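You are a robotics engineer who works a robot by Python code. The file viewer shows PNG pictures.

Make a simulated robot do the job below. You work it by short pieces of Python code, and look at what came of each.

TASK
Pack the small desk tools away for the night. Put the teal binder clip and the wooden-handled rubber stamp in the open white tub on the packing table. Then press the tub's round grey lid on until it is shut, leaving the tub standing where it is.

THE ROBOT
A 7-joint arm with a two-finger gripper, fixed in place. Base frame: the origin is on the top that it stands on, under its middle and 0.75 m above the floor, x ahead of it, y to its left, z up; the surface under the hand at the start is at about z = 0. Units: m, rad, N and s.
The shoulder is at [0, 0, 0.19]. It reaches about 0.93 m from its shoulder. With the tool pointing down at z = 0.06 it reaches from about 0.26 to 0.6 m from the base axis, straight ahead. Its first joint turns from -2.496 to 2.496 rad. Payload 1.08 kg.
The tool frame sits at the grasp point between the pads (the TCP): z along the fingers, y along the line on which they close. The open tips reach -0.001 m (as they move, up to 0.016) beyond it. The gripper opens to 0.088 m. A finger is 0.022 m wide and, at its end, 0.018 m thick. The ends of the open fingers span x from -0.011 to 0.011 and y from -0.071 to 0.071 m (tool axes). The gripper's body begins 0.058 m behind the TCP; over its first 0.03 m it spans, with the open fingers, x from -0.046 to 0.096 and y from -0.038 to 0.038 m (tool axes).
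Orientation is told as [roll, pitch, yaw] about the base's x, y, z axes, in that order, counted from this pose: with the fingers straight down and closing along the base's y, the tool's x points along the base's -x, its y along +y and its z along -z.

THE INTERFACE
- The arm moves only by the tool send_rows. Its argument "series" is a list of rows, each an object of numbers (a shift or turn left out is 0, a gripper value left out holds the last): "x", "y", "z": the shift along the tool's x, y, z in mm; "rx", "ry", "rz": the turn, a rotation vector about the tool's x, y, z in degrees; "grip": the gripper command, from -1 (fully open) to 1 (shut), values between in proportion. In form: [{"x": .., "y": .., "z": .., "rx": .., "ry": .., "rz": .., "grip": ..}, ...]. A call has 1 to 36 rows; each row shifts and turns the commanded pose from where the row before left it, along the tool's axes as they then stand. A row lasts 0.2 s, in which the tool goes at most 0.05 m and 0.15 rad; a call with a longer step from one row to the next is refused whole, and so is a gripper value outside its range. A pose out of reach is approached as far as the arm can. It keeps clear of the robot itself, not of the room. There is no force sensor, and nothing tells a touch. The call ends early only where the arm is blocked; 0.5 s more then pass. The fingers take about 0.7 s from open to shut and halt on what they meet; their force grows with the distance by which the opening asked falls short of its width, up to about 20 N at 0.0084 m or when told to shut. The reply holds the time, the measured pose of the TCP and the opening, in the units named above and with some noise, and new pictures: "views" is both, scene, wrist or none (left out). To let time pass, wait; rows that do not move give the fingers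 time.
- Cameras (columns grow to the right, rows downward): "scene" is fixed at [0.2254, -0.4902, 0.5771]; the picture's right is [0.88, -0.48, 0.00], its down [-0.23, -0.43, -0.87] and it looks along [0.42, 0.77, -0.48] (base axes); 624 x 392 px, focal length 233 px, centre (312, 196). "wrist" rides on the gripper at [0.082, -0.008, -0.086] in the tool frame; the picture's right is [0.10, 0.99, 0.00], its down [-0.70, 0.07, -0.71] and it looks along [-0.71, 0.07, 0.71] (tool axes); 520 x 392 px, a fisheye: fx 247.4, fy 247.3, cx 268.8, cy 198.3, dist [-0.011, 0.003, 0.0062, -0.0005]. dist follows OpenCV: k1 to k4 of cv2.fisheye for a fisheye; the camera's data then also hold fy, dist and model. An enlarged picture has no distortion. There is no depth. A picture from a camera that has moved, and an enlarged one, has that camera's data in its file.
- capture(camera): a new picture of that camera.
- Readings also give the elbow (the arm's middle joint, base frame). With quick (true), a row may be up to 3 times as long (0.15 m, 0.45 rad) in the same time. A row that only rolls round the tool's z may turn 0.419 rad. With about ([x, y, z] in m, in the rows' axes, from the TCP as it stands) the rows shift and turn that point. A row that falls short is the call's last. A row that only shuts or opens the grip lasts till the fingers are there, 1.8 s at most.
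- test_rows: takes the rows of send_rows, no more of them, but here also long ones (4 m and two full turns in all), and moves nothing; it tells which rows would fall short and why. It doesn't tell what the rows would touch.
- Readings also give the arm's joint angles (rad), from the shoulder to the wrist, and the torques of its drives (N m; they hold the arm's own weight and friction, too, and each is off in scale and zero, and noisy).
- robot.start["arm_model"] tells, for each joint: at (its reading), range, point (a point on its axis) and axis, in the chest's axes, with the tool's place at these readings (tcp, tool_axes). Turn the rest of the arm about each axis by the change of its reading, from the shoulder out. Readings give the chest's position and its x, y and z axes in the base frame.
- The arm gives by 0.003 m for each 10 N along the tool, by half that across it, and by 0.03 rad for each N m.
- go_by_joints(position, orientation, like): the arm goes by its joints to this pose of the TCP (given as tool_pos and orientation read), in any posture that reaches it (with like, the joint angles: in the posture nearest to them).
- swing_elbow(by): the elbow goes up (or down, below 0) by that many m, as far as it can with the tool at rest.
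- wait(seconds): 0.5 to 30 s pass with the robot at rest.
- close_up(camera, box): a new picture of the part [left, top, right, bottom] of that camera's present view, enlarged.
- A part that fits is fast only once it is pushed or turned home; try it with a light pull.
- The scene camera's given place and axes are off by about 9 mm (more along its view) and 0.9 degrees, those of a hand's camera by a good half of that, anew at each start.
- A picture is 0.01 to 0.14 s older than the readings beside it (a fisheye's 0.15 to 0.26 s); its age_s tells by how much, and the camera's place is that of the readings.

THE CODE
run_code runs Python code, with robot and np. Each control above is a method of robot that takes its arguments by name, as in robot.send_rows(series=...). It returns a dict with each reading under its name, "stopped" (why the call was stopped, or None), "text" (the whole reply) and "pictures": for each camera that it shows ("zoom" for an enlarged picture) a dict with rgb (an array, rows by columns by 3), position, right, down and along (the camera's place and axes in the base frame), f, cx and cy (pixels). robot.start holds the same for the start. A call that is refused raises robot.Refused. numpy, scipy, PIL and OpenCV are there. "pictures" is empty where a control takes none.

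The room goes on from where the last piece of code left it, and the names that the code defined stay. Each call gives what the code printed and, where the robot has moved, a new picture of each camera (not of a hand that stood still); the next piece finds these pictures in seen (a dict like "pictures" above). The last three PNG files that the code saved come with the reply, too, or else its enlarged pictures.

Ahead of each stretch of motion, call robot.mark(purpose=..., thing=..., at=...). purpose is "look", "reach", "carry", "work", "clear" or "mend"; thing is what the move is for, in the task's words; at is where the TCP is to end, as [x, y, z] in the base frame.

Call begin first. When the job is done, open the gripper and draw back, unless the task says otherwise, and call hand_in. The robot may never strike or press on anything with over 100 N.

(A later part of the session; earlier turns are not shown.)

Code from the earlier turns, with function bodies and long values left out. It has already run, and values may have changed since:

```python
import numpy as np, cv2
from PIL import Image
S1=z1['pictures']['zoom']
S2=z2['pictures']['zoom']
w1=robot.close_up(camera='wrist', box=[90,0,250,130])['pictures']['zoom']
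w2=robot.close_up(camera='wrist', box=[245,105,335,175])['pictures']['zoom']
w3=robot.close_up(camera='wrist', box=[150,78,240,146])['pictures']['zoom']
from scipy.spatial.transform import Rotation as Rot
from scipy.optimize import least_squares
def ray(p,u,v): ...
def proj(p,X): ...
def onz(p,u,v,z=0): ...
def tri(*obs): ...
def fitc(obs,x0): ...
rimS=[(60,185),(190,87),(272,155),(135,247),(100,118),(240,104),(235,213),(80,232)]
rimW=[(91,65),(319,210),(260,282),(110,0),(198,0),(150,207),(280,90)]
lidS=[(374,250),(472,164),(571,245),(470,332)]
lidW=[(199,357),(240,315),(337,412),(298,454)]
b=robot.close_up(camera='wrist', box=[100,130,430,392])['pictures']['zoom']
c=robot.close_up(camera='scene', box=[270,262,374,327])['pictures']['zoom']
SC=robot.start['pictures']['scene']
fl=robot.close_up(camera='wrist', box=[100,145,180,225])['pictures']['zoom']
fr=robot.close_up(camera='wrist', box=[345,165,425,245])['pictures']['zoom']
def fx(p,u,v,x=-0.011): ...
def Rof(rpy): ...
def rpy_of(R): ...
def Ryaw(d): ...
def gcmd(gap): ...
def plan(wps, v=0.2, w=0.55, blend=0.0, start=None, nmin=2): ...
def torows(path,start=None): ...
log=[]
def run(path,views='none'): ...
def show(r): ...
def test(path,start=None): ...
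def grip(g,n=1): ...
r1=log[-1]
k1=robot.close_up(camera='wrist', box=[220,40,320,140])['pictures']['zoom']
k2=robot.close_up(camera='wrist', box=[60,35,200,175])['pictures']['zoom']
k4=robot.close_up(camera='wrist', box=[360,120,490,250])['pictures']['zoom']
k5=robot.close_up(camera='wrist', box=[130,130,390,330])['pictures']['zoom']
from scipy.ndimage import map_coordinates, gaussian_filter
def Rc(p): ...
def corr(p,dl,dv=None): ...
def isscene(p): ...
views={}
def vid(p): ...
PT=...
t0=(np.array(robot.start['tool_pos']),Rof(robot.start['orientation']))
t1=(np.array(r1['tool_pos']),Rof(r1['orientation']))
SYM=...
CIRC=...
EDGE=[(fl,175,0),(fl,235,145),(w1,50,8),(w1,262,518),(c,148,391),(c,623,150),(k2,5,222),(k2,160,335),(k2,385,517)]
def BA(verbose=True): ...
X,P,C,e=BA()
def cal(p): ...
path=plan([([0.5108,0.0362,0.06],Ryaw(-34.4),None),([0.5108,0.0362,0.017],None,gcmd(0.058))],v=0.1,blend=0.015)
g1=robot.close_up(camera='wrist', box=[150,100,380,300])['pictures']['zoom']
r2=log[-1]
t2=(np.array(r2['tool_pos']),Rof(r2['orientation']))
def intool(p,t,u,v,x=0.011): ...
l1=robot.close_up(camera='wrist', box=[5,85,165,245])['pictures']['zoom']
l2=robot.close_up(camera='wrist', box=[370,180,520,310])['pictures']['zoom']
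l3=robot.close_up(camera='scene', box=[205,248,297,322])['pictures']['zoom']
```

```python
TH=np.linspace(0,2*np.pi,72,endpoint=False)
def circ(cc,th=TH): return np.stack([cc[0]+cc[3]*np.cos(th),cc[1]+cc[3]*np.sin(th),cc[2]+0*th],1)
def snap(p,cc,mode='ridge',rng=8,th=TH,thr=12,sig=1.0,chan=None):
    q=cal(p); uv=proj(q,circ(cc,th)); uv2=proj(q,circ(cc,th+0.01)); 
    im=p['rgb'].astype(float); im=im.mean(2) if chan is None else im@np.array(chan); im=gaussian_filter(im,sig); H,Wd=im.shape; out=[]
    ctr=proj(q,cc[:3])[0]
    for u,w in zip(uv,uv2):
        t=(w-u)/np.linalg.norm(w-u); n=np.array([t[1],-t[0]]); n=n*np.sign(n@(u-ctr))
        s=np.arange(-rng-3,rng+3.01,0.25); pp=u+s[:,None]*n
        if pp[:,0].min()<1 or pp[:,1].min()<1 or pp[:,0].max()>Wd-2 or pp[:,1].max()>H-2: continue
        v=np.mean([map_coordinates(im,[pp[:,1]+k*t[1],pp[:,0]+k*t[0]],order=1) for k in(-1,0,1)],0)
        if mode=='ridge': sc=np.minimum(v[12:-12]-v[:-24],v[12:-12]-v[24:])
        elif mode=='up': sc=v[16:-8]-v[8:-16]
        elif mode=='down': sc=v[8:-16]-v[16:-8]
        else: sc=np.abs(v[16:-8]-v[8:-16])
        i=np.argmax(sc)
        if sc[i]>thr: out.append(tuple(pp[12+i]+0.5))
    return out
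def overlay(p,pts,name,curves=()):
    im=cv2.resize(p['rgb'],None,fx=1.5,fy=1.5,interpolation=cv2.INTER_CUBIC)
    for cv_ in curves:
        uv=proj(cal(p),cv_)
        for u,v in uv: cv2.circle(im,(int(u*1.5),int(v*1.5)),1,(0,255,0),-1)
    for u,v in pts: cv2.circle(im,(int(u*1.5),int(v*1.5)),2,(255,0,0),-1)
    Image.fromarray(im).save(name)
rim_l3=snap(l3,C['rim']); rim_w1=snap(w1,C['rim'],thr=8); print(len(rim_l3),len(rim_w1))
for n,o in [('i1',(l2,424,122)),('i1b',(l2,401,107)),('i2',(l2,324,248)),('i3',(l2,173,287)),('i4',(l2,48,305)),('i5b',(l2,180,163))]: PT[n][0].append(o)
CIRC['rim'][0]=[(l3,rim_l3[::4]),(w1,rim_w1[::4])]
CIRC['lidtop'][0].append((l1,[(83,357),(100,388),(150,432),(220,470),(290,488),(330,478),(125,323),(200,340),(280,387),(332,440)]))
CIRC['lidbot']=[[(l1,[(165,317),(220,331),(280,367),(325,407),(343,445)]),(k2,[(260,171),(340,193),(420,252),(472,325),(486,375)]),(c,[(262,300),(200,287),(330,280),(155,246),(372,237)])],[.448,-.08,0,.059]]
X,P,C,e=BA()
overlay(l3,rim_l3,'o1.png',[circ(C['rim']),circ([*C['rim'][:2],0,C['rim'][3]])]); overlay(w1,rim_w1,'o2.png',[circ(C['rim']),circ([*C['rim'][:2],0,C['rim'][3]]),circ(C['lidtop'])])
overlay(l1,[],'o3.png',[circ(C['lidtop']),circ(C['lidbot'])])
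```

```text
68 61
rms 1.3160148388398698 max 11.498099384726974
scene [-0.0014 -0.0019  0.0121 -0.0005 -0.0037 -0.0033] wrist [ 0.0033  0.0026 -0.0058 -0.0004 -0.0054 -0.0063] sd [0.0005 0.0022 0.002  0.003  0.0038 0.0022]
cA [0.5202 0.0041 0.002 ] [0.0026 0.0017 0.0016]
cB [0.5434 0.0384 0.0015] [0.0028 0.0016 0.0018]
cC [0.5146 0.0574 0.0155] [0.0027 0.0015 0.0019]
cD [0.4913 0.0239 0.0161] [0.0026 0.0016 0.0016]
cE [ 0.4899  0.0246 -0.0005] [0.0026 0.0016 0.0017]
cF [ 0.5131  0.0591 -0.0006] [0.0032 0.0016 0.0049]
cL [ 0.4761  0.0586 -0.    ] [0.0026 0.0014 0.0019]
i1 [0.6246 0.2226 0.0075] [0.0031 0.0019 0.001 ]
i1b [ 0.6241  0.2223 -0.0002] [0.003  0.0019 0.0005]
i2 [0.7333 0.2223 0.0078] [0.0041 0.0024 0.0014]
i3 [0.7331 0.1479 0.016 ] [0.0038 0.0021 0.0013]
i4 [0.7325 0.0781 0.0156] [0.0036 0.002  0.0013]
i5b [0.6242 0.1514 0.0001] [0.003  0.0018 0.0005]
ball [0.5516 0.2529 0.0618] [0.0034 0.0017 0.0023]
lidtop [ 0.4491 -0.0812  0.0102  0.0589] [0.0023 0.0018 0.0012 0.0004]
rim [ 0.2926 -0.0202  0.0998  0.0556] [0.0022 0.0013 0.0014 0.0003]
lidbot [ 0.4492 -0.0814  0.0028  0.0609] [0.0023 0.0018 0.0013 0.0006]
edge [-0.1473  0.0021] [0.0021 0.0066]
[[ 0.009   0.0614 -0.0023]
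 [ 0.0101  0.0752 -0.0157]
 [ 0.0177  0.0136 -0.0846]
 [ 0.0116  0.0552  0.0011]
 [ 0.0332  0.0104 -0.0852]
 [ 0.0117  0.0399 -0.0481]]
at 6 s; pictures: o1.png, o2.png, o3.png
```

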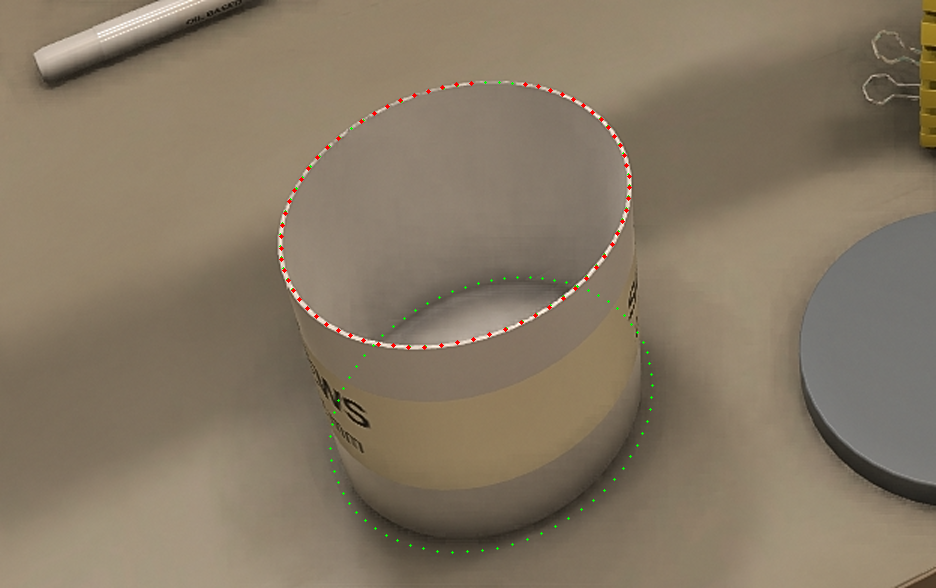

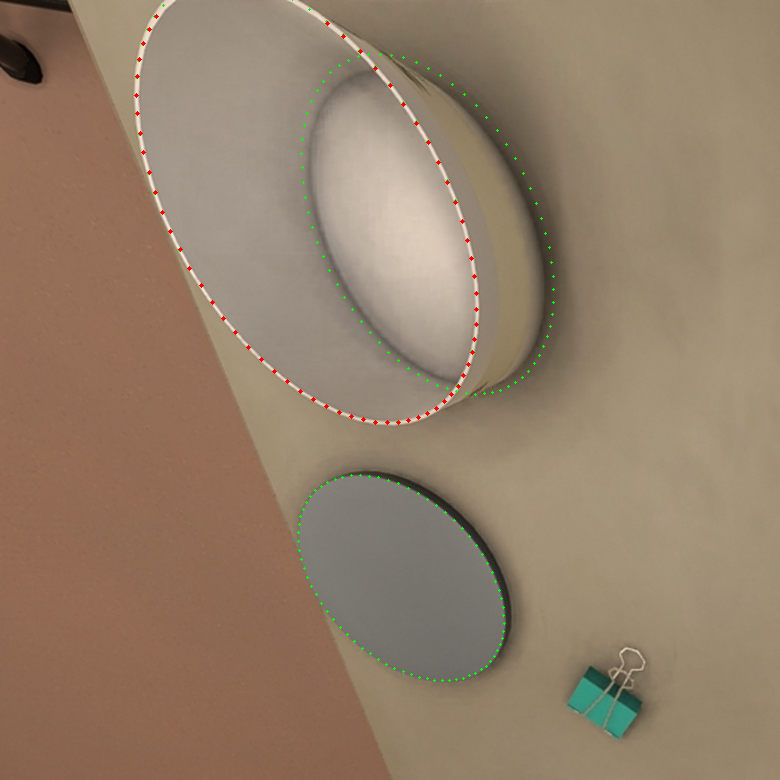

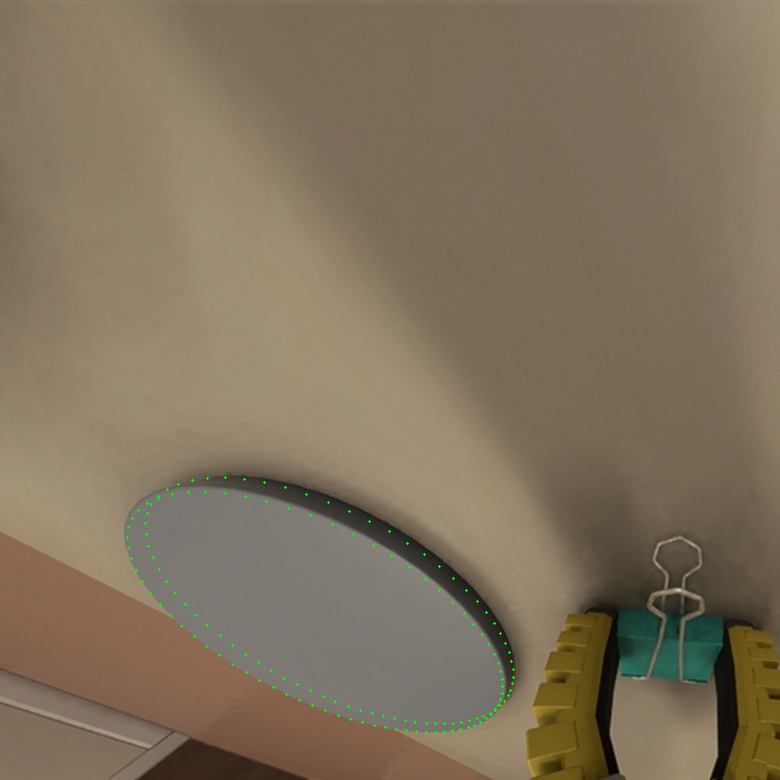

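```python
AM=robot.start['arm_model']; CH=np.array([0,0,0.275])
def fk(q,pts=False):
    R=np.eye(3); t=np.zeros(3); PP=[]
    for i in range(7):
        ax=np.array(AM['axis'][i]); p=np.array(AM['point'][i]); PP.append(R@p+t+CH)
        Q=Rot.from_rotvec(ax*(q[i]-AM['at'][i])).as_matrix(); t=t+R@(p-Q@p); R=R@Q
    T=R@np.array(AM['tcp'])+t+CH; TR=R@np.array(AM['tool_axes']).T
    return (T,TR,np.array(PP)) if pts else (T,TR)
for r in log: print(fk(r['joint angles'])[0],r['tool_pos'],rpy_of(fk(r['joint angles'])[1]))
RG=np.array(AM['range']); GE=np.array([np.linalg.norm(a_) for a_ in AM['axis']])
def ik(p,R,q0,wq=0.002):
    q0=np.clip(q0,RG[:,0]+1e-3,RG[:,1]-1e-3)
    def f(q):
        T,TR=fk(q); return np.concatenate([T-p,0.2*Rot.from_matrix(TR@R.T).as_rotvec(),wq*(q-q0)*GE])
    s=least_squares(f,q0,bounds=(RG[:,0],RG[:,1])); return s.x,np.linalg.norm(s.fun[:6])
def Rside(adeg,cam=+1,down=0):
    a_=np.radians(adeg); d=np.radians(down); z=np.array([np.sin(a_)*np.cos(d),np.cos(a_)*np.cos(d),-np.sin(d)]); x=cam*np.array([np.cos(a_),-np.sin(a_),0]); return np.stack([x,np.cross(z,x),z],1)
for cam in (1,-1):
  for a_ in (-20,0,20,40,60):
    R=Rside(a_,cam); out=[]
    for ctr in ([0.449,-0.117,0.005],[0.292,-0.02,0.105]):
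        p=np.array(ctr)-R[:,2]*0.068; best=None
        for q5 in (-1.5,-0.7,0,0.7,1.5):
            for q7 in (-2,0,2):
                q,er=ik(p,R,np.array([0.6,0.35,0,0.35,q5,0.3,q7]))
                m=np.min(np.minimum(q-RG[:,0],RG[:,1]-q)*GE)
                if best is None or (er<0.002,m)>(best[1]<0.002,best[2]): best=(q,er,m)
        print(cam,a_,p,best[0].round(2),round(best[1],4),round(best[2],2))
```

```text
[0.447  0.03   0.0926] [0.5144, 0.0308, 0.0995] [-0.0037  0.0035 -0.6076]
[0.4233 0.0319 0.0203] [0.5099, 0.0351, 0.0162] [ 0.0026 -0.0031 -0.5995]
[0.4219 0.0318 0.0199] [0.51, 0.0351, 0.0167] [ 0.0001  0.0001 -0.5994]
1 -20 [ 0.4723 -0.1809  0.005 ] [ 0.65  0.6  -0.09  0.13 -2.18 -0.53 -0.9 ] 0.1654 0.15
1 -20 [ 0.3153 -0.0839  0.105 ] [ 0.61  0.59 -0.09  0.2  -2.27 -0.65 -1.11] 0.0004 0.1
1 0 [ 0.449 -0.185  0.005] [ 0.74  0.62 -0.1   0.11 -1.97 -0.51 -0.79] 0.1232 0.08
1 0 [ 0.292 -0.088  0.105] [ 0.68  0.53 -0.09  0.35 -2.08 -0.55 -1.45] 0.0001 0.35
1 20 [ 0.4257 -0.1809  0.005 ] [0.8  0.65 0.08 0.05 1.25 0.62 2.49] 0.0768 0.0
1 20 [ 0.2687 -0.0839  0.105 ] [ 0.6   0.52  0.05  0.43 -1.91 -0.51 -1.72] 0.0001 0.37
1 40 [ 0.4053 -0.1691  0.005 ] [ 0.82  0.65 -0.11  0.13 -1.55 -0.45 -0.9 ] 0.0329 0.0
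1 40 [ 0.2483 -0.0721  0.105 ] [ 0.35  0.53  0.34  0.48 -1.89 -0.49 -1.92] 0.0001 0.35
1 60 [ 0.3901 -0.151   0.005 ] [ 0.79  0.65 -0.11  0.18 -1.18 -0.43 -1.17] 0.0011 0.0
1 60 [ 0.2331 -0.054   0.105 ] [ 0.3   0.59  0.27  0.52 -1.47 -0.59 -2.23] 0.0001 0.16
-1 -20 [ 0.4723 -0.1809  0.005 ] [ 0.65  0.6  -0.09  0.13 -2.18 -0.53  2.24] 0.1652 0.15
-1 -20 [ 0.3153 -0.0839  0.105 ] [ 0.63  0.59 -0.11  0.2  -2.26 -0.65  2.04] 0.0004 0.1
-1 0 [ 0.449 -0.185  0.005] [ 0.74  0.62 -0.1   0.11 -1.97 -0.51  2.35] 0.1231 0.08
-1 0 [ 0.292 -0.088  0.105] [ 0.71  0.53 -0.11  0.35 -2.06 -0.54  1.7 ] 0.0001 0.35
-1 20 [ 0.4257 -0.1809  0.005 ] [ 0.8   0.65  0.08  0.05  1.25  0.62 -0.65] 0.0766 0.0
-1 20 [ 0.2687 -0.0839  0.105 ] [ 0.63  0.52  0.02  0.43 -1.89 -0.51  1.42] 0.0001 0.37
-1 40 [ 0.4053 -0.1691  0.005 ] [ 0.82  0.65  0.1   0.12  1.38  0.57 -0.86] 0.0326 0.0
-1 40 [ 0.2483 -0.0721  0.105 ] [ 0.8   0.53  0.39  0.42  0.68  0.5  -1.65] 0.0001 0.34
-1 60 [ 0.3901 -0.151   0.005 ] [ 0.81  0.65 -0.12  0.19 -1.18 -0.43  1.97] 0.001 0.0
-1 60 [ 0.2331 -0.054   0.105 ] [ 0.17  0.58  0.4   0.51 -1.57 -0.58  0.98] 0.0002 0.18
at 6 s; pictures: none, as the robot has not moved
```

```python
def Rx(t): c_,s_=np.cos(t),np.sin(t); return np.array([[1,0,0],[0,c_,-s_],[0,s_,c_]])
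def Ry(t): c_,s_=np.cos(t),np.sin(t); return np.array([[c_,0,s_],[0,1,0],[-s_,0,c_]])
def Rz(t): c_,s_=np.cos(t),np.sin(t); return np.array([[c_,-s_,0],[s_,c_,0],[0,0,1]])
def fk2(q,L,pts=False):
    z1,a_,b_,c_,d_,e_,f_,g_,h_=L
    seq=[(z1,Ry(q[1])),(a_,Ry(q[1])),(a_,Ry(q[1])),(b_,Rx(q[2])),(c_,Rx(q[2])),(d_,Ry(q[3])),(e_,Ry(q[3])),(e_,Ry(q[3])),(e_,Ry(q[3])),(f_/2,Rz(q[4])),(f_/2,Ry(q[5])),(g_,Ry(q[5])),(g_,Ry(q[5])),(h_,Rz(q[6]))]
    R=Rz(-q[0]); p=np.zeros(3); PP=[]
    for l,Q in seq: p=p+R[:,2]*l; PP.append(p); R=R@Q
    return (p,R,np.array(PP)) if pts else (p,R)
L0=np.array([.33,.055,.055,.055,.055,.055,.12,.04,.15])
rs=[robot.start]+log
print(rpy_of(fk2(AM['at'],L0)[1]), [rpy_of(fk2(r['joint angles'],L0)[1]) for r in log])
def resL(L):
    r=[]
    for x in rs: r.append((fk2(x['joint angles'],L)[0]-x['tool_pos'])/0.001)
    p,R,PP=fk2(AM['at'],L,True); pt=np.array(AM['point'])+CH
    r.append((p-np.array(AM['tcp'])-CH)/0.0003)
    for i,(j0,j1) in {1:(0,3),2:(3,5),3:(5,9),5:(10,13)}.items():
        d=PP[j0:j1].mean(0)-pt[i]; ax=np.array(AM['axis'][i])/GE[i]; r.append((d-ax*(ax@d))/0.0005)
    r.append((L-L0)/0.05)
    return np.concatenate(r)
s=least_squares(resL,L0); LL=s.x; print(LL,LL.sum()+LL[1]+2*LL[5]+LL[7]-0.19,np.abs(s.fun).max()); print(s.fun.round(1))
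for x in rs: print(x['elbow'],fk2(x['joint angles'],LL,True)[2][5:9].round(3).tolist())
```

```text
[-0.0001  0.0002 -0.0001] [array([-0.0034,  0.0033, -0.6078]), array([ 0.0028, -0.0033, -0.5997]), array([ 0.0004, -0.0002, -0.5996])]
[ 0.3128  0.0518  0.0431  0.0847 -0.0319  0.1031 -0.025   0.1051  0.1496] 0.966602520783125 104.8345447997675
[ 14.7   6.7  -2.8   2.5   0.8   3.2   2.    0.5   9.4   0.4   0.4   8.1
  50.7  25.8  -5.4 -23.6 -10.3 -41.9   0.3  -0.8  -0.2 -87.1 -45.  -62.7
 -85.9 -40.  104.8  -0.3  -0.1  -0.2   0.6  -1.7   1.   -2.9   1.3  -0. ]
[0.1951, 0.1046, 0.625] [[0.053, 0.024, 0.503], [0.111, 0.056, 0.581], [0.188, 0.096, 0.636], [0.278, 0.14, 0.663]]
[0.3706, 0.0244, 0.4328] [[0.14, 0.012, 0.441], [0.241, 0.017, 0.461], [0.343, 0.022, 0.455], [0.441, 0.027, 0.422]]
[0.3866, 0.025, 0.369] [[0.153, 0.015, 0.42], [0.255, 0.02, 0.422], [0.356, 0.026, 0.398], [0.446, 0.031, 0.349]]
[0.3884, 0.0254, 0.3703] [[0.153, 0.015, 0.42], [0.255, 0.02, 0.422], [0.355, 0.026, 0.398], [0.446, 0.031, 0.349]]
at 6 s; pictures: none, as the robot has not moved
```

```python
def resL(L):
    r=[]
    for x in rs:
        p,R,PP=fk2(x['joint angles'],L,True); r.append((p-x['tool_pos'])/0.001); r.append((PP[8]-x['elbow'])/0.004)
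    p,R,PP=fk2(AM['at'],L,True); pt=np.array(AM['point'])+CH
    r.append((p-np.array(AM['tcp'])-CH)/0.0003)
    for i,j in {1:2,2:4,3:8,5:12}.items(): r.append((PP[j]-pt[i])/0.0005)
    r.append((L-L0)/0.05)
    return np.concatenate(r)
s=least_squares(resL,L0); LL=s.x; print(LL,LL.sum()+LL[1]+2*LL[5]+LL[7]-0.19,np.abs(s.fun).max()); print(s.fun.round(1))
def ik(p,R,q0,wq=0.002):
    q0=np.clip(q0,RG[:,0]+1e-3,RG[:,1]-1e-3)
    def f(q):
        T,TR=fk2(q,LL); return np.concatenate([T-p,0.2*Rot.from_matrix(TR@R.T).as_rotvec(),wq*(q-q0)*GE])
    s=least_squares(f,q0,bounds=(RG[:,0],RG[:,1])); return s.x,np.linalg.norm(s.fun[:6])
for cam in (1,):
  for a_ in (-20,0,20,40,60):
    R=Rside(a_,cam); out=[]
    for ctr in ([0.449,-0.117,0.005],[0.292,-0.02,0.105]):
        p=np.array(ctr)-R[:,2]*0.068; best=None
        for q5 in (-1.5,0,1.5):
            for q7 in (-1.5,1.5):
                q,er=ik(p,R,np.array([0.6,0.35,0,0.35,q5,0.3,q7]))
                m=np.min(np.minimum(q-RG[:,0],RG[:,1]-q)*GE)
                if best is None or (-max(er,0.002),m)>(-max(best[1],0.002),best[2]): best=(q,er,m)
        print(cam,a_,p,best[0].round(2),round(best[1],4),round(best[2],2))
```

```text
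[0.2764 0.0553 0.0537 0.0587 0.0554 0.0563 0.1099 0.0559 0.1751] 0.9304516296626375 2.1795918412997812
[-0.4 -0.8 -1.2  1.3 -0.3  0.5  0.2  0.9 -1.2  0.4 -0.4 -0.3  1.3  0.5
  2.2 -0.2  0.6  0.2 -0.3  0.5  0.9 -0.6  0.5 -0.2  0.1  0.4 -0.2 -0.5
 -0.2 -0.2 -0.6  0.   0.2 -0.2  0.1 -0.3 -0.   0.1  0.3 -1.1  0.  -0.
  0.1  0.   0.  -0.2  0.3  0.5]
1 -20 [ 0.4723 -0.1809  0.005 ] [ 0.77  0.65 -0.02  0.02  0.88  0.68  2.34] 0.1137 0.0
1 -20 [ 0.3153 -0.0839  0.105 ] [ 1.03  0.53 -0.23  0.22  0.79  0.68  2.05] 0.0164 0.0
1 0 [ 0.449 -0.185  0.005] [0.77 0.65 0.05 0.06 1.02 0.67 2.33] 0.0689 0.0
1 0 [ 0.292 -0.088  0.105] [ 0.94  0.49 -0.05  0.32  0.77  0.63  1.84] 0.0 0.17
1 20 [ 0.4257 -0.1809  0.005 ] [0.84 0.65 0.05 0.11 1.14 0.63 2.23] 0.0253 0.0
1 20 [ 0.2687 -0.0839  0.105 ] [0.85 0.46 0.22 0.42 0.63 0.53 1.68] 0.0 0.46
1 40 [ 0.4053 -0.1691  0.005 ] [0.9  0.62 0.06 0.23 1.29 0.57 1.92] 0.0001 0.09
1 40 [ 0.2483 -0.0721  0.105 ] [1.03 0.46 0.34 0.52 0.59 0.41 1.48] 0.0 0.52
1 60 [ 0.3901 -0.151   0.005 ] [0.92 0.58 0.07 0.38 1.55 0.53 1.48] 0.0 0.21
1 60 [ 0.2331 -0.054   0.105 ] [1.43 0.5  0.08 0.61 1.18 0.4  0.86] 0.0001 0.16
at 6 s; pictures: none, as the robot has not moved
```

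```python
path=plan([([0.5108,0.0362,0.07],None,None),([0.44,0.015,0.14],Ryaw(-20),None),([0.290,-0.020,0.14],Ryaw(0),None)],v=0.2,blend=0.04)
test(path+[(np.array([0.290,-0.020,0.021]),Ryaw(0),1.0)])
robot.mark(purpose='carry',thing='teal binder clip',at=[0.290,-0.020,0.021])
r3=run(path)
m1=robot.close_up(camera='wrist', box=[120,20,420,300])['pictures']['zoom']
m2=robot.close_up(camera='scene', box=[185,205,305,322])['pictures']['zoom']
```

```text
every row is in reach
stopped None pos [0.289, -0.0198, 0.1395] rpy [-0.002, -0.001, -0.001] gap 0.0358 | cmd [ 0.29 -0.02  0.14] [0. 0. 0.]
  q [0.063, 0.14, 0.042, 0.604, -0.26, 0.105, 0.15] tau [-0.03, -5.54, -0.25, -1.18, -0.09, 0.13, -0.07]
at 8 s; pictures: scene, wrist, 032_zoom.png, 033_zoom.png
```

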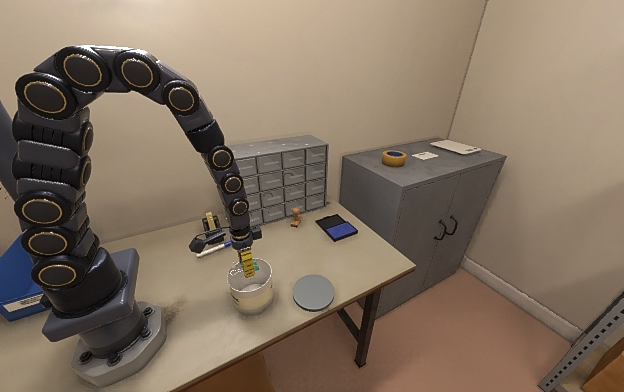

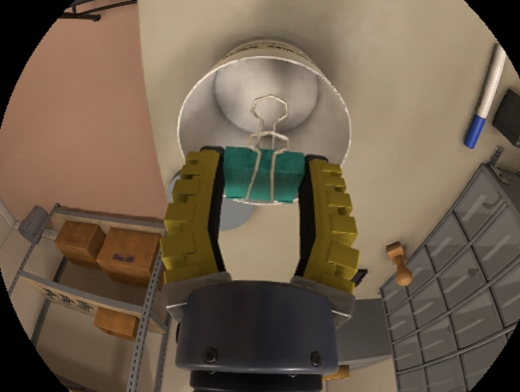

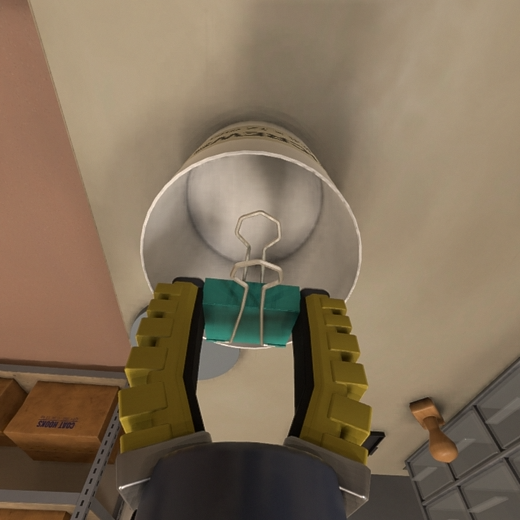

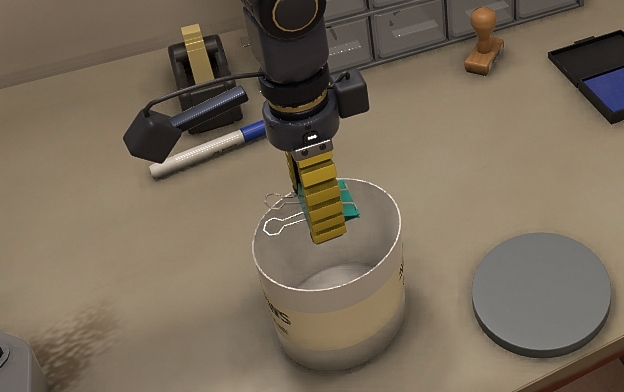

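```python
W3=seen['wrist']; t3=(np.array(r3['tool_pos']),Rof(r3['orientation']))
m3=robot.close_up(camera='wrist', box=[165,25,365,225])['pictures']['zoom']
m4=robot.close_up(camera='wrist', box=[370,200,480,310])['pictures']['zoom']
th=np.radians(np.arange(75,286,10)); rim_m3=snap(m3,C['rim'],rng=12,th=th,thr=6); print(len(rim_m3))
CIRC['rim'][0].append((m3,rim_m3))
PT['ball'][0].append((m1,443,451))
X,P,C,e=BA()
overlay(m3,rim_m3,'o1.png',[circ(C['rim']),circ([*C['rim'][:2],0.002,0.049])])
Image.fromarray(m4['rgb']).save('o2.png')
```

```text
15
rms 1.5221663780916777 max 14.595344776797639
scene [-0.0015 -0.0023  0.0095 -0.0007 -0.0017 -0.0017] wrist [ 0.0036  0.0039 -0.0051  0.0003 -0.0091 -0.0048] sd [0.0004 0.0018 0.0017 0.0028 0.0036 0.0022]
cA [0.5209 0.0032 0.0017] [0.0021 0.0013 0.0016]
cB [0.5443 0.0375 0.0013] [0.0023 0.0013 0.0017]
cC [0.5156 0.0567 0.0153] [0.0022 0.0012 0.0018]
cD [0.492  0.0231 0.0158] [0.0021 0.0012 0.0016]
cE [ 0.4906  0.0238 -0.0008] [0.0021 0.0012 0.0016]
cF [ 0.514   0.0583 -0.0009] [0.0029 0.0013 0.005 ]
cL [ 0.4769  0.0579 -0.0003] [0.0021 0.0011 0.0018]
i1 [0.6259 0.2215 0.0075] [0.0028 0.0016 0.001 ]
i1b [ 0.6255  0.2212 -0.0002] [0.0027 0.0017 0.0005]
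i2 [0.7348 0.2209 0.0076] [0.0037 0.0023 0.0014]
i3 [0.7345 0.1465 0.0157] [0.0033 0.0019 0.0013]
i4 [0.7338 0.0766 0.0153] [0.0031 0.0018 0.0013]
i5b [0.6253 0.1503 0.0001] [0.0026 0.0015 0.0005]
ball [0.5526 0.2521 0.0626] [0.0029 0.0014 0.0018]
lidtop [ 0.4493 -0.0821  0.0101  0.0591] [0.0019 0.0013 0.0012 0.0004]
rim [ 0.2926 -0.0202  0.0995  0.0558] [0.0019 0.0007 0.0011 0.0003]
lidbot [ 0.4495 -0.0824  0.0027  0.0611] [0.0019 0.0013 0.0013 0.0006]
edge [-0.1484 -0.0014] [0.0016 0.0066]
[[ 0.009   0.0603 -0.0043]
 [ 0.0101  0.0739 -0.0175]
 [ 0.0191  0.013  -0.0854]
 [ 0.0115  0.0543 -0.001 ]
 [ 0.0356  0.0096 -0.0861]
 [ 0.0116  0.0391 -0.0493]]
at 8 s; pictures: o1.png, o2.png
```

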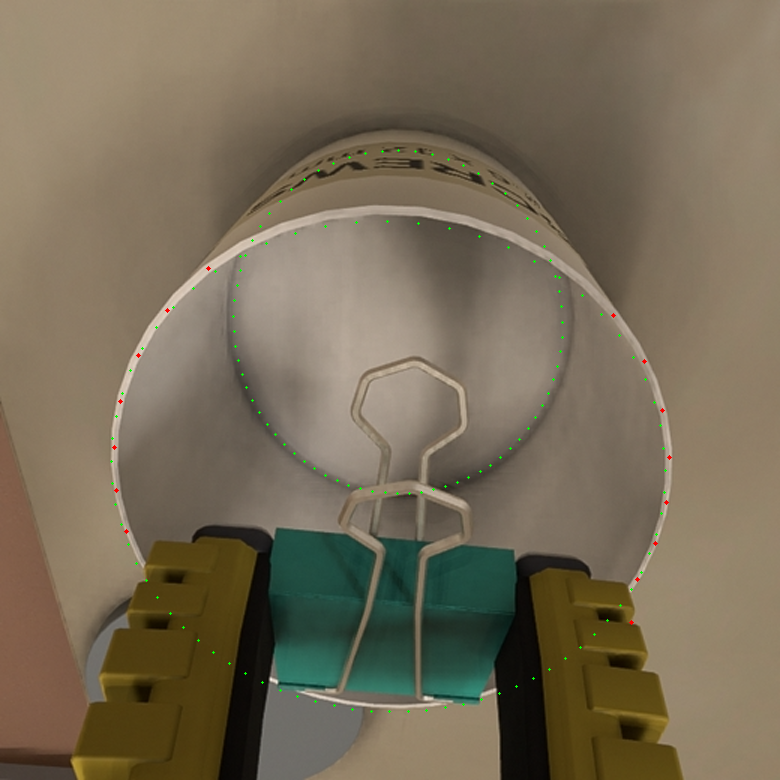

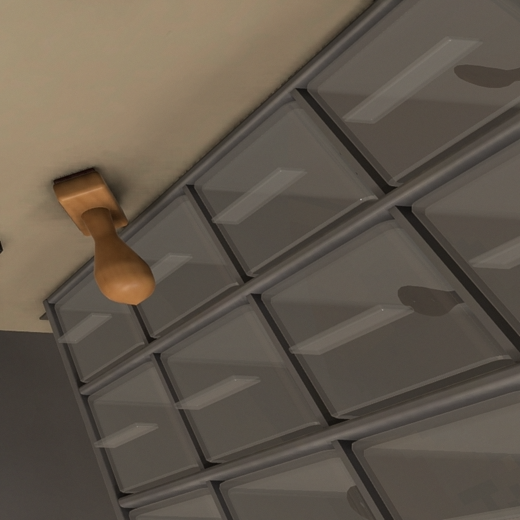

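```python
rim_m3b=rim_m3[::2]+[(u/1.5,v/1.5) for u,v in [(260,240),(330,216),(400,211),(470,223),(540,255),(320,698),(400,706),(490,694)]]
CIRC['rim'][0][-1]=(m3,rim_m3b)
PT['ball'][0][-1]=(m4,129,279)
def report():
    def cp(p): return corr(p,X[:6]) if isscene(p) else corr(p,X[6:12],X[12+6*vid(p):18+6*vid(p)])
    for n in PT: print(n,[tuple((proj(cp(p),P[n])[0]-[u,v]).round(1)) and (proj(cp(p),P[n])[0]-[u,v]).round(1).tolist() for p,u,v in PT[n][0]])
    for n in CIRC:
        cc=C[n]
        for p,pts in CIRC[n][0]: print(n,[round(1000*float(np.hypot(*(onz(cp(p),u,v,cc[2])[:2]-cc[:2]))-cc[3]),1) for u,v in pts])
    print('edge',[round(1000*float(onz(cp(p),u,v,-0.001)[1]),1) for p,u,v in EDGE])
    print(X[12:12+6*len(views)].reshape(-1,6))
X,P,C,e=BA(); report()
```

```text
rms 1.5322118370372104 max 14.9405559950746
scene [-0.001  -0.0021  0.0094 -0.0005 -0.0022 -0.0022] wrist [ 0.0038  0.004  -0.0051 -0.0004 -0.0102 -0.0048] sd [0.0004 0.0018 0.0018 0.0027 0.0036 0.0022]
cA [0.5211 0.003  0.0016] [0.0022 0.0013 0.0016]
cB [0.5445 0.0373 0.0012] [0.0023 0.0013 0.0017]
cC [0.5158 0.0565 0.0152] [0.0023 0.0012 0.0018]
cD [0.4922 0.0229 0.0157] [0.0021 0.0012 0.0016]
cE [ 0.4908  0.0236 -0.0008] [0.0021 0.0012 0.0016]
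cF [ 0.5141  0.0582 -0.0007] [0.0029 0.0013 0.005 ]
cL [ 0.4771  0.0578 -0.0004] [0.0022 0.0011 0.0018]
i1 [0.6261 0.2213 0.0075] [0.0028 0.0017 0.001 ]
i1b [ 0.6256  0.221  -0.0002] [0.0027 0.0017 0.0005]
i2 [0.7348 0.2206 0.0077] [0.0037 0.0023 0.0014]
i3 [0.7345 0.1463 0.0158] [0.0034 0.0019 0.0013]
i4 [0.7339 0.0765 0.0154] [0.0032 0.0018 0.0013]
i5b [0.6255 0.1501 0.0001] [0.0026 0.0015 0.0005]
ball [0.5523 0.2523 0.0627] [0.0031 0.0015 0.0018]
lidtop [ 0.4495 -0.0824  0.0101  0.0592] [0.0019 0.0013 0.0011 0.0004]
rim [ 0.2928 -0.0205  0.0994  0.0559] [0.0019 0.0007 0.0011 0.0003]
lidbot [ 0.4496 -0.0826  0.0027  0.0612] [0.0019 0.0013 0.0013 0.0006]
edge [-0.1487 -0.0011] [0.0016 0.0066]
[[ 0.009   0.0602 -0.0046]
 [ 0.0101  0.0737 -0.0177]
 [ 0.0199  0.0129 -0.0855]
 [ 0.0114  0.0542 -0.0011]
 [ 0.0366  0.0094 -0.0863]
 [ 0.0116  0.039  -0.0494]]
cA [[0.8, -0.5], [0.3, 0.1], [-0.2, -0.3]]
cB [[-0.9, 0.6], [0.5, -0.6], [-0.1, 0.4]]
cC [[0.4, -0.6], [2.0, 0.6], [-0.7, -0.1]]
cD [[0.1, -0.1], [0.0, -0.3], [-0.1, -0.0]]
cE [[-0.2, 0.1], [-1.6, -0.7], [0.4, -0.1]]
cF [[0.7, 1.0], [-0.4, -0.2]]
cL [[-0.3, -0.5], [1.5, -0.4], [-0.5, 0.4]]
i1 [[0.3, 1.3], [0.7, -0.4], [-0.6, 0.7], [-0.0, 0.1]]
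i1b [[-0.1, 1.0], [0.6, -0.4], [-1.2, -0.2], [0.6, 0.4]]
i2 [[0.6, 0.3], [0.0, -0.3], [0.2, 0.2]]
i3 [[0.1, -0.8], [0.5, -0.3], [-0.5, 0.1]]
i4 [[-0.7, 0.6], [-0.0, 0.5], [0.0, -0.2]]
i5b [[-0.0, 0.4], [0.4, -0.6], [-0.0, -0.2]]
ball [[-0.2, -1.2], [1.0, -1.4], [-1.2, 0.2]]
lidtop [-0.4, 0.5, 0.5, 1.1]
lidtop [-0.2, 1.6, 1.0, -0.1]
lidtop [0.3, 1.4, 0.8, -1.5, 0.3, 0.2, -0.4, -0.9]
lidtop [1.4, -0.3, -3.9, -4.0, 1.7, 2.5, 1.2, -0.5, -3.3, -0.3]
rim [-0.1, 0.0, 0.1, 0.3, 0.3, 0.3, 0.2, -0.0, -0.1, -0.1, -0.0, 0.2, -0.1, 0.1, 0.4, 0.1, -0.1]
rim [0.0, -0.1, 0.1, 0.1, -0.2, -0.2, -0.2, -0.1, -0.2, -0.1, -0.1, -0.2, -0.1, 0.2, 0.2, -0.1]
rim [5.4, -0.0, -0.1, -0.1, 0.1, -0.1, -0.2, 0.2, -0.1, 0.1, 0.2, 0.1, -0.2, 0.0, -0.7, 0.1]
lidbot [0.4, 1.0, -0.8, 0.0, 0.1]
lidbot [-0.6, -0.2, -0.3, 0.1, 0.1]
lidbot [0.7, 0.8, -0.7, -1.1, -1.6]
edge [-148.8, -149.0, -148.0, -147.2, -148.7, -148.9, -149.9, -146.9, -152.1]
[[-0.0003  0.0004  0.      0.0004  0.0013  0.0007]
 [-0.0009 -0.      0.0005 -0.0005  0.0001  0.0015]
 [ 0.0002 -0.     -0.0004 -0.0057  0.0012 -0.0015]
 [ 0.0011 -0.0004  0.0001 -0.0011 -0.001  -0.0043]]
at 8 s; pictures: none, as the robot has not moved
```

```python
path=plan([([0.291,-0.0205,0.0215],None,None)],v=0.11)
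r4=run(path)
robot.mark(purpose='clear',thing='teal binder clip',at=[0.291,-0.0205,0.135])
r5=grip(gcmd(0.046))
n1=robot.close_up(camera='wrist', box=[110,40,430,330])['pictures']['zoom']
n2=robot.close_up(camera='scene', box=[185,205,305,322])['pictures']['zoom']
```

```text
stopped None pos [0.2908, -0.019, 0.0204] rpy [-0.002, -0.001, -0.003] gap 0.0361 | cmd [ 0.291  -0.0205  0.0215] [0. 0. 0.]
  q [0.072, 0.286, -0.016, 0.593, -0.225, -0.03, 0.178] tau [-0.48, -3.69, -0.06, -0.19, -0.06, -0.29, -0.05]
stopped None pos [0.2907, -0.019, 0.0202] rpy [-0.002, -0.001, -0.001] gap 0.0475 | cmd [ 0.291  -0.0205  0.0215] [0. 0. 0.]
  q [0.072, 0.286, -0.016, 0.593, -0.225, -0.031, 0.178] tau [-0.21, -6.34, -0.28, -0.03, -0.03, 0.07, -0.02]
at 11 s; pictures: scene, wrist, 039_zoom.png, 040_zoom.png
```

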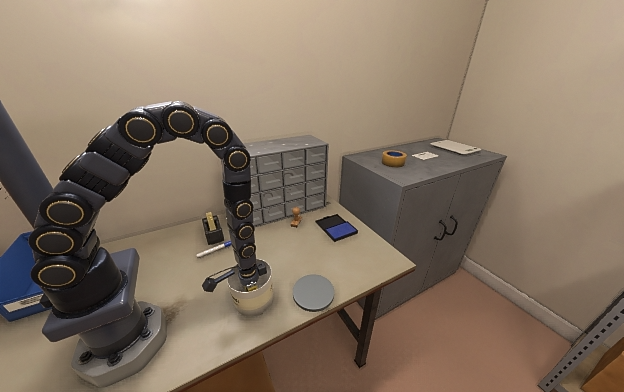

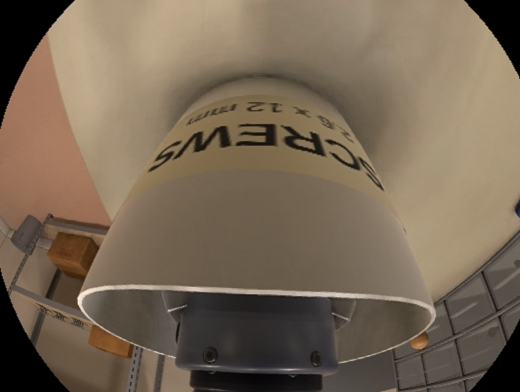

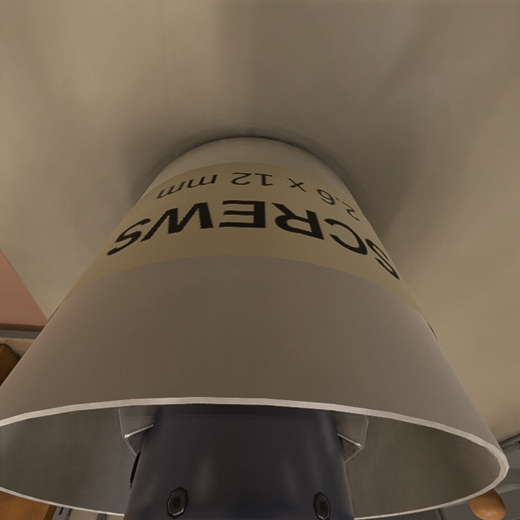

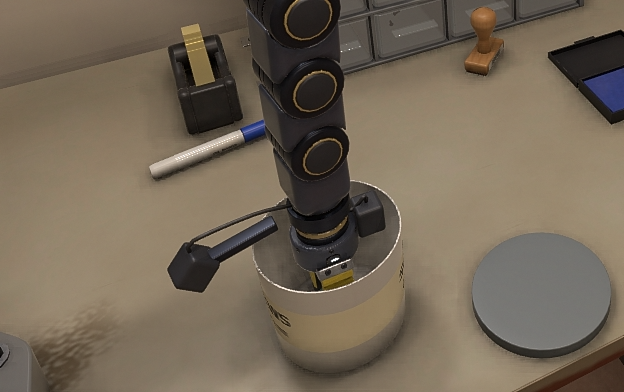

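```python
print('pull', tri((cal(w2),448,62),(cal(m4),281,168)), tri((cal(w2),408,220),(cal(m4),213,222)), tri((cal(w2),495,68),(cal(m4),303,173)))
print('cab', [onz(cal(S2),u,v,0) for u,v in [(2,160),(352,60)]], onz(cal(SC),221,158,0.22),onz(cal(SC),327,144,0.22))
def fitrim(p,rng=8,z=None,th=TH,c0=None,thr=10):
    c0=C['rim'] if c0 is None else c0
    pts=snap(p,c0,rng=rng,th=th,thr=thr); z=c0[2] if z is None else z
    Q=np.array([onz(cal(p),u,v,z)[:2] for u,v in pts])
    s=least_squares(lambda x:np.linalg.norm(Q-x[:2],axis=1)-x[2],[c0[0],c0[1],c0[3]],loss='cauchy',f_scale=0.0004); return s.x,len(pts)
print(fitrim(l3),fitrim(m2),fitrim(n2))
Image.fromarray(np.hstack([m2['rgb'][150:392,220:440],n2['rgb'][150:392,220:440]])).resize((1100,605),Image.BICUBIC).save('o1.png')
```

```text
pull (array([0.4532, 0.2901, 0.044 ]), [0.0022, 0.0022]) (array([0.5091, 0.2907, 0.0445]), [0.0017, 0.0017]) (array([0.4545, 0.3049, 0.0442]), [0.0009, 0.0009])
cab [array([0.3855, 0.3076, 0.    ]), array([0.7236, 0.3049, 0.    ])] [0.3423 0.576  0.22  ] [0.8677 0.5365 0.22  ]
(array([ 0.2928, -0.0205,  0.056 ]), 71) (array([ 0.2928, -0.0204,  0.0561]), 60) (array([ 0.2924, -0.0223,  0.0563]), 51)
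at 11 s; pictures: o1.png
```

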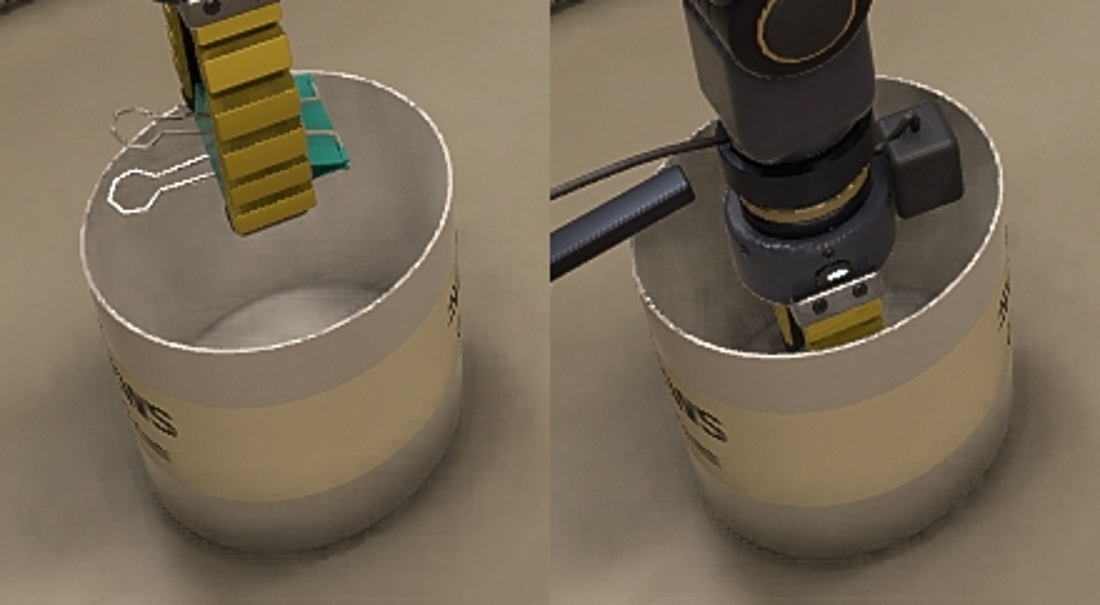

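```python
path=plan([([0.291,-0.0225,0.05],None,None),([0.292,-0.0225,0.135],None,None)],v=0.13,blend=0.01)
r6=run(path)
p1=robot.close_up(camera='wrist', box=[165,25,365,225])['pictures']['zoom']
p2=robot.close_up(camera='scene', box=[205,248,297,322])['pictures']['zoom']
print(fitrim(p2))
```

```text
stopped None pos [0.2899, -0.0228, 0.1367] rpy [-0.002, -0.001, -0.001] gap 0.0475 | cmd [ 0.292  -0.0225  0.135 ] [0. 0. 0.]
  q [0.073, 0.145, 0.04, 0.602, -0.251, 0.101, 0.133] tau [-0.03, -4.99, -0.32, -0.81, -0.07, 0.04, -0.07]
(array([ 0.2923, -0.0223,  0.056 ]), 64)
at 13 s; pictures: scene, wrist, 043_zoom.png, 044_zoom.png
```

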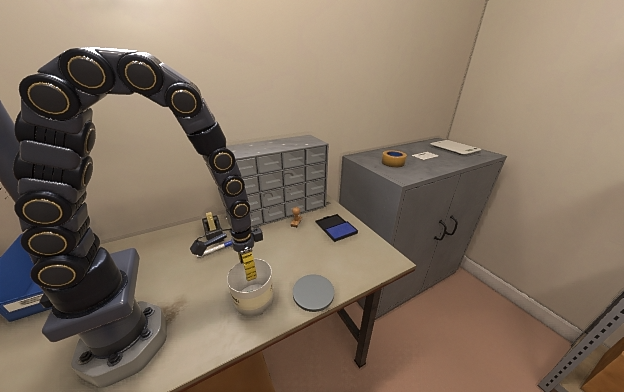

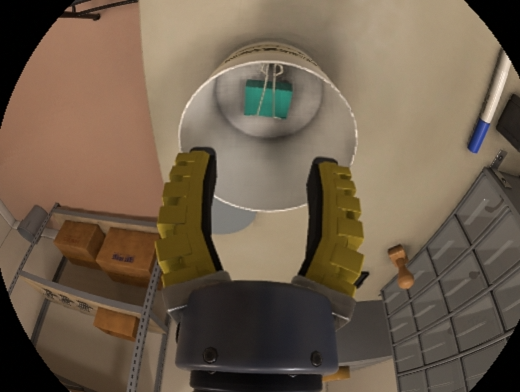

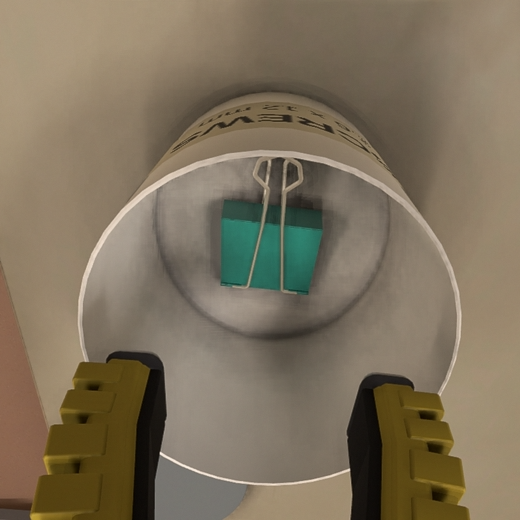

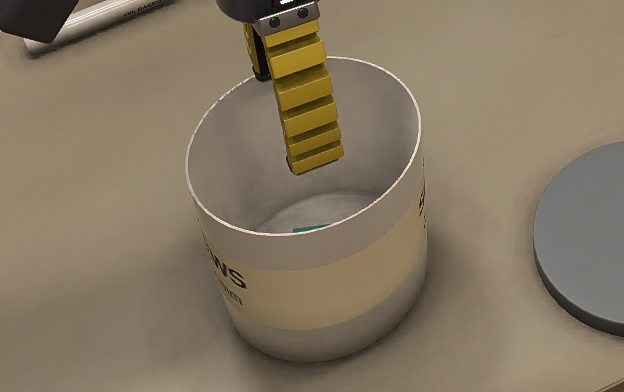

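```python
print('clip in tub',[onz(cal(p1),u,v,z) for u,v,z in [(220,286,0.005),(308,293,0.005),(222,218,0.019),(323,228,0.019)]], 'floor far',onz(cal(p1),272,338,0.003), fitrim(p1,rng=12,thr=5))
Rst=Rof([0,np.radians(-18),np.radians(58)]); ball=P['ball'].copy()
pre=ball-Rst[:,2]*0.075
path=plan([([0.36,0.05,0.155],Rof([0,np.radians(-4),np.radians(14)]),None),(pre-Rst[:,2]*0.02,Rst,None),(pre,None,gcmd(0.045))],v=0.2,blend=0.03)
test(path+[(ball,Rst,0)])
robot.mark(purpose='reach',thing='wooden-handled rubber stamp',at=[float(x) for x in ball])
r7=run(path)
q1=robot.close_up(camera='wrist', box=[190,50,370,230])['pictures']['zoom']
q2=robot.close_up(camera='scene', box=[255,160,359,240])['pictures']['zoom']
```

```text
clip in tub [array([ 0.3194, -0.0424,  0.005 ]), array([ 0.3186, -0.0001,  0.005 ]), array([ 0.2833, -0.0412,  0.019 ]), array([0.283 , 0.0001, 0.019 ])] floor far [ 0.3462 -0.0148  0.003 ] (array([ 0.296 , -0.0195,  0.057 ]), 56)
every row is in reach
stopped None pos [0.5402, 0.2332, 0.1328] rpy [0.003, -0.317, 1.016] gap 0.0475 | cmd [0.54   0.2327 0.134 ] [ 0.     -0.3142  1.0123]
  q [-0.771, 0.393, 0.328, 0.175, 0.012, 0.332, -0.892] tau [0.1, -9.65, -1.44, -2.58, 0.08, -0.07, 0.01]
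at 16 s; pictures: scene, wrist, 048_zoom.png, 049_zoom.png
```

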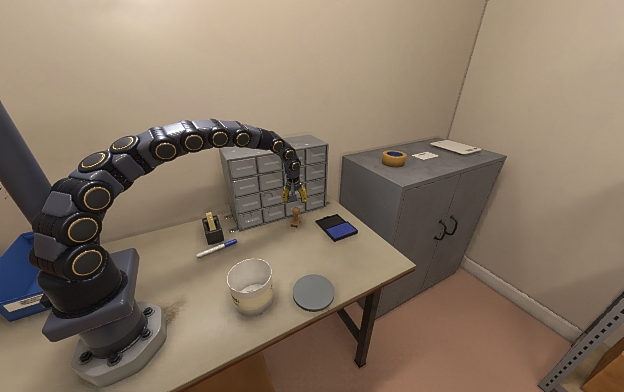

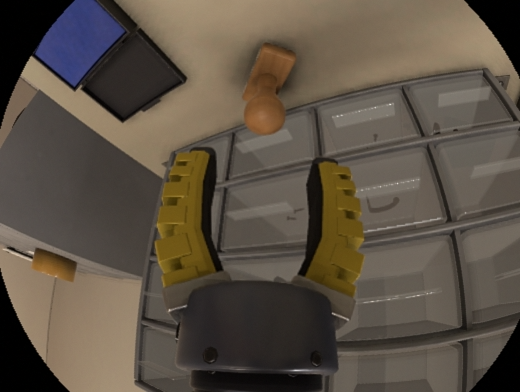

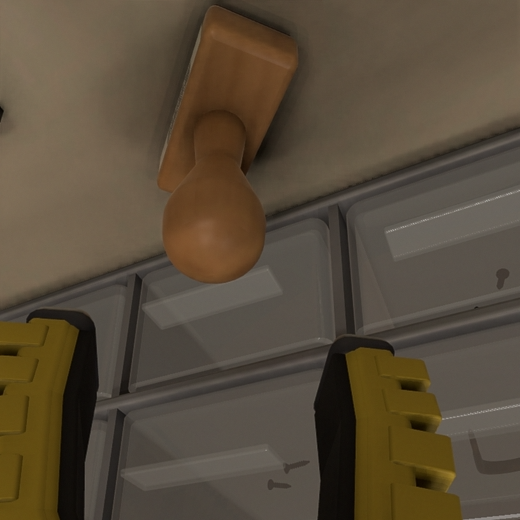

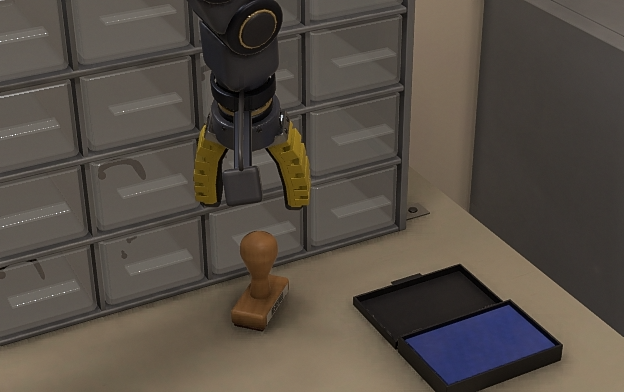

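```python
W7=seen['wrist']; t7=(np.array(r7['tool_pos']),Rof(r7['orientation']))
q3=robot.close_up(camera='wrist', box=[30,0,200,130])['pictures']['zoom']
print({k:v for k,v in q3.items() if k!='rgb'})
B,er=tri((cal(q1),214,231),(cal(S2),210,78)); print(B,er,t7[1].T@(B-t7[0]))
B,er=tri((cal(q1),214,231),(cal(w2),280,344)); print(B,er,t7[1].T@(B-t7[0]))
o,d=ray(cal(q1),163,231);o,d2=ray(cal(q1),266,231); print('ball dia',np.arccos(d@d2)*np.linalg.norm(B-o))
for n in ('i1','i1b','i2','i3','i5b'): print(n,proj(cal(q3),P[n]))
```

```text
{'position': array([0.4941, 0.14  , 0.1883]), 'right': array([-0.8981,  0.4388, -0.0292]), 'down': array([0.174 , 0.4155, 0.8928]), 'along': array([ 0.4039,  0.7967, -0.4495]), 'f': 280.6, 'cx': 601.7, 'cy': 601.7, 'age_s': 0.233}
[0.5515 0.2486 0.0641] [0.0008, 0.0008] [ 0.0033 -0.0018  0.0712]
[0.5544 0.2515 0.061 ] [0.0005, 0.0005] [ 0.0005 -0.0027  0.0754]
ball dia 0.030639206096595033
i1 [[494.0021 452.4675]]
i1b [[496.4333 445.1247]]
i2 [[403.356 499.526]]
i3 [[287.1477 429.6073]]
i5b [[399.2358 332.8594]]
at 16 s; pictures: 051_zoom.png
```

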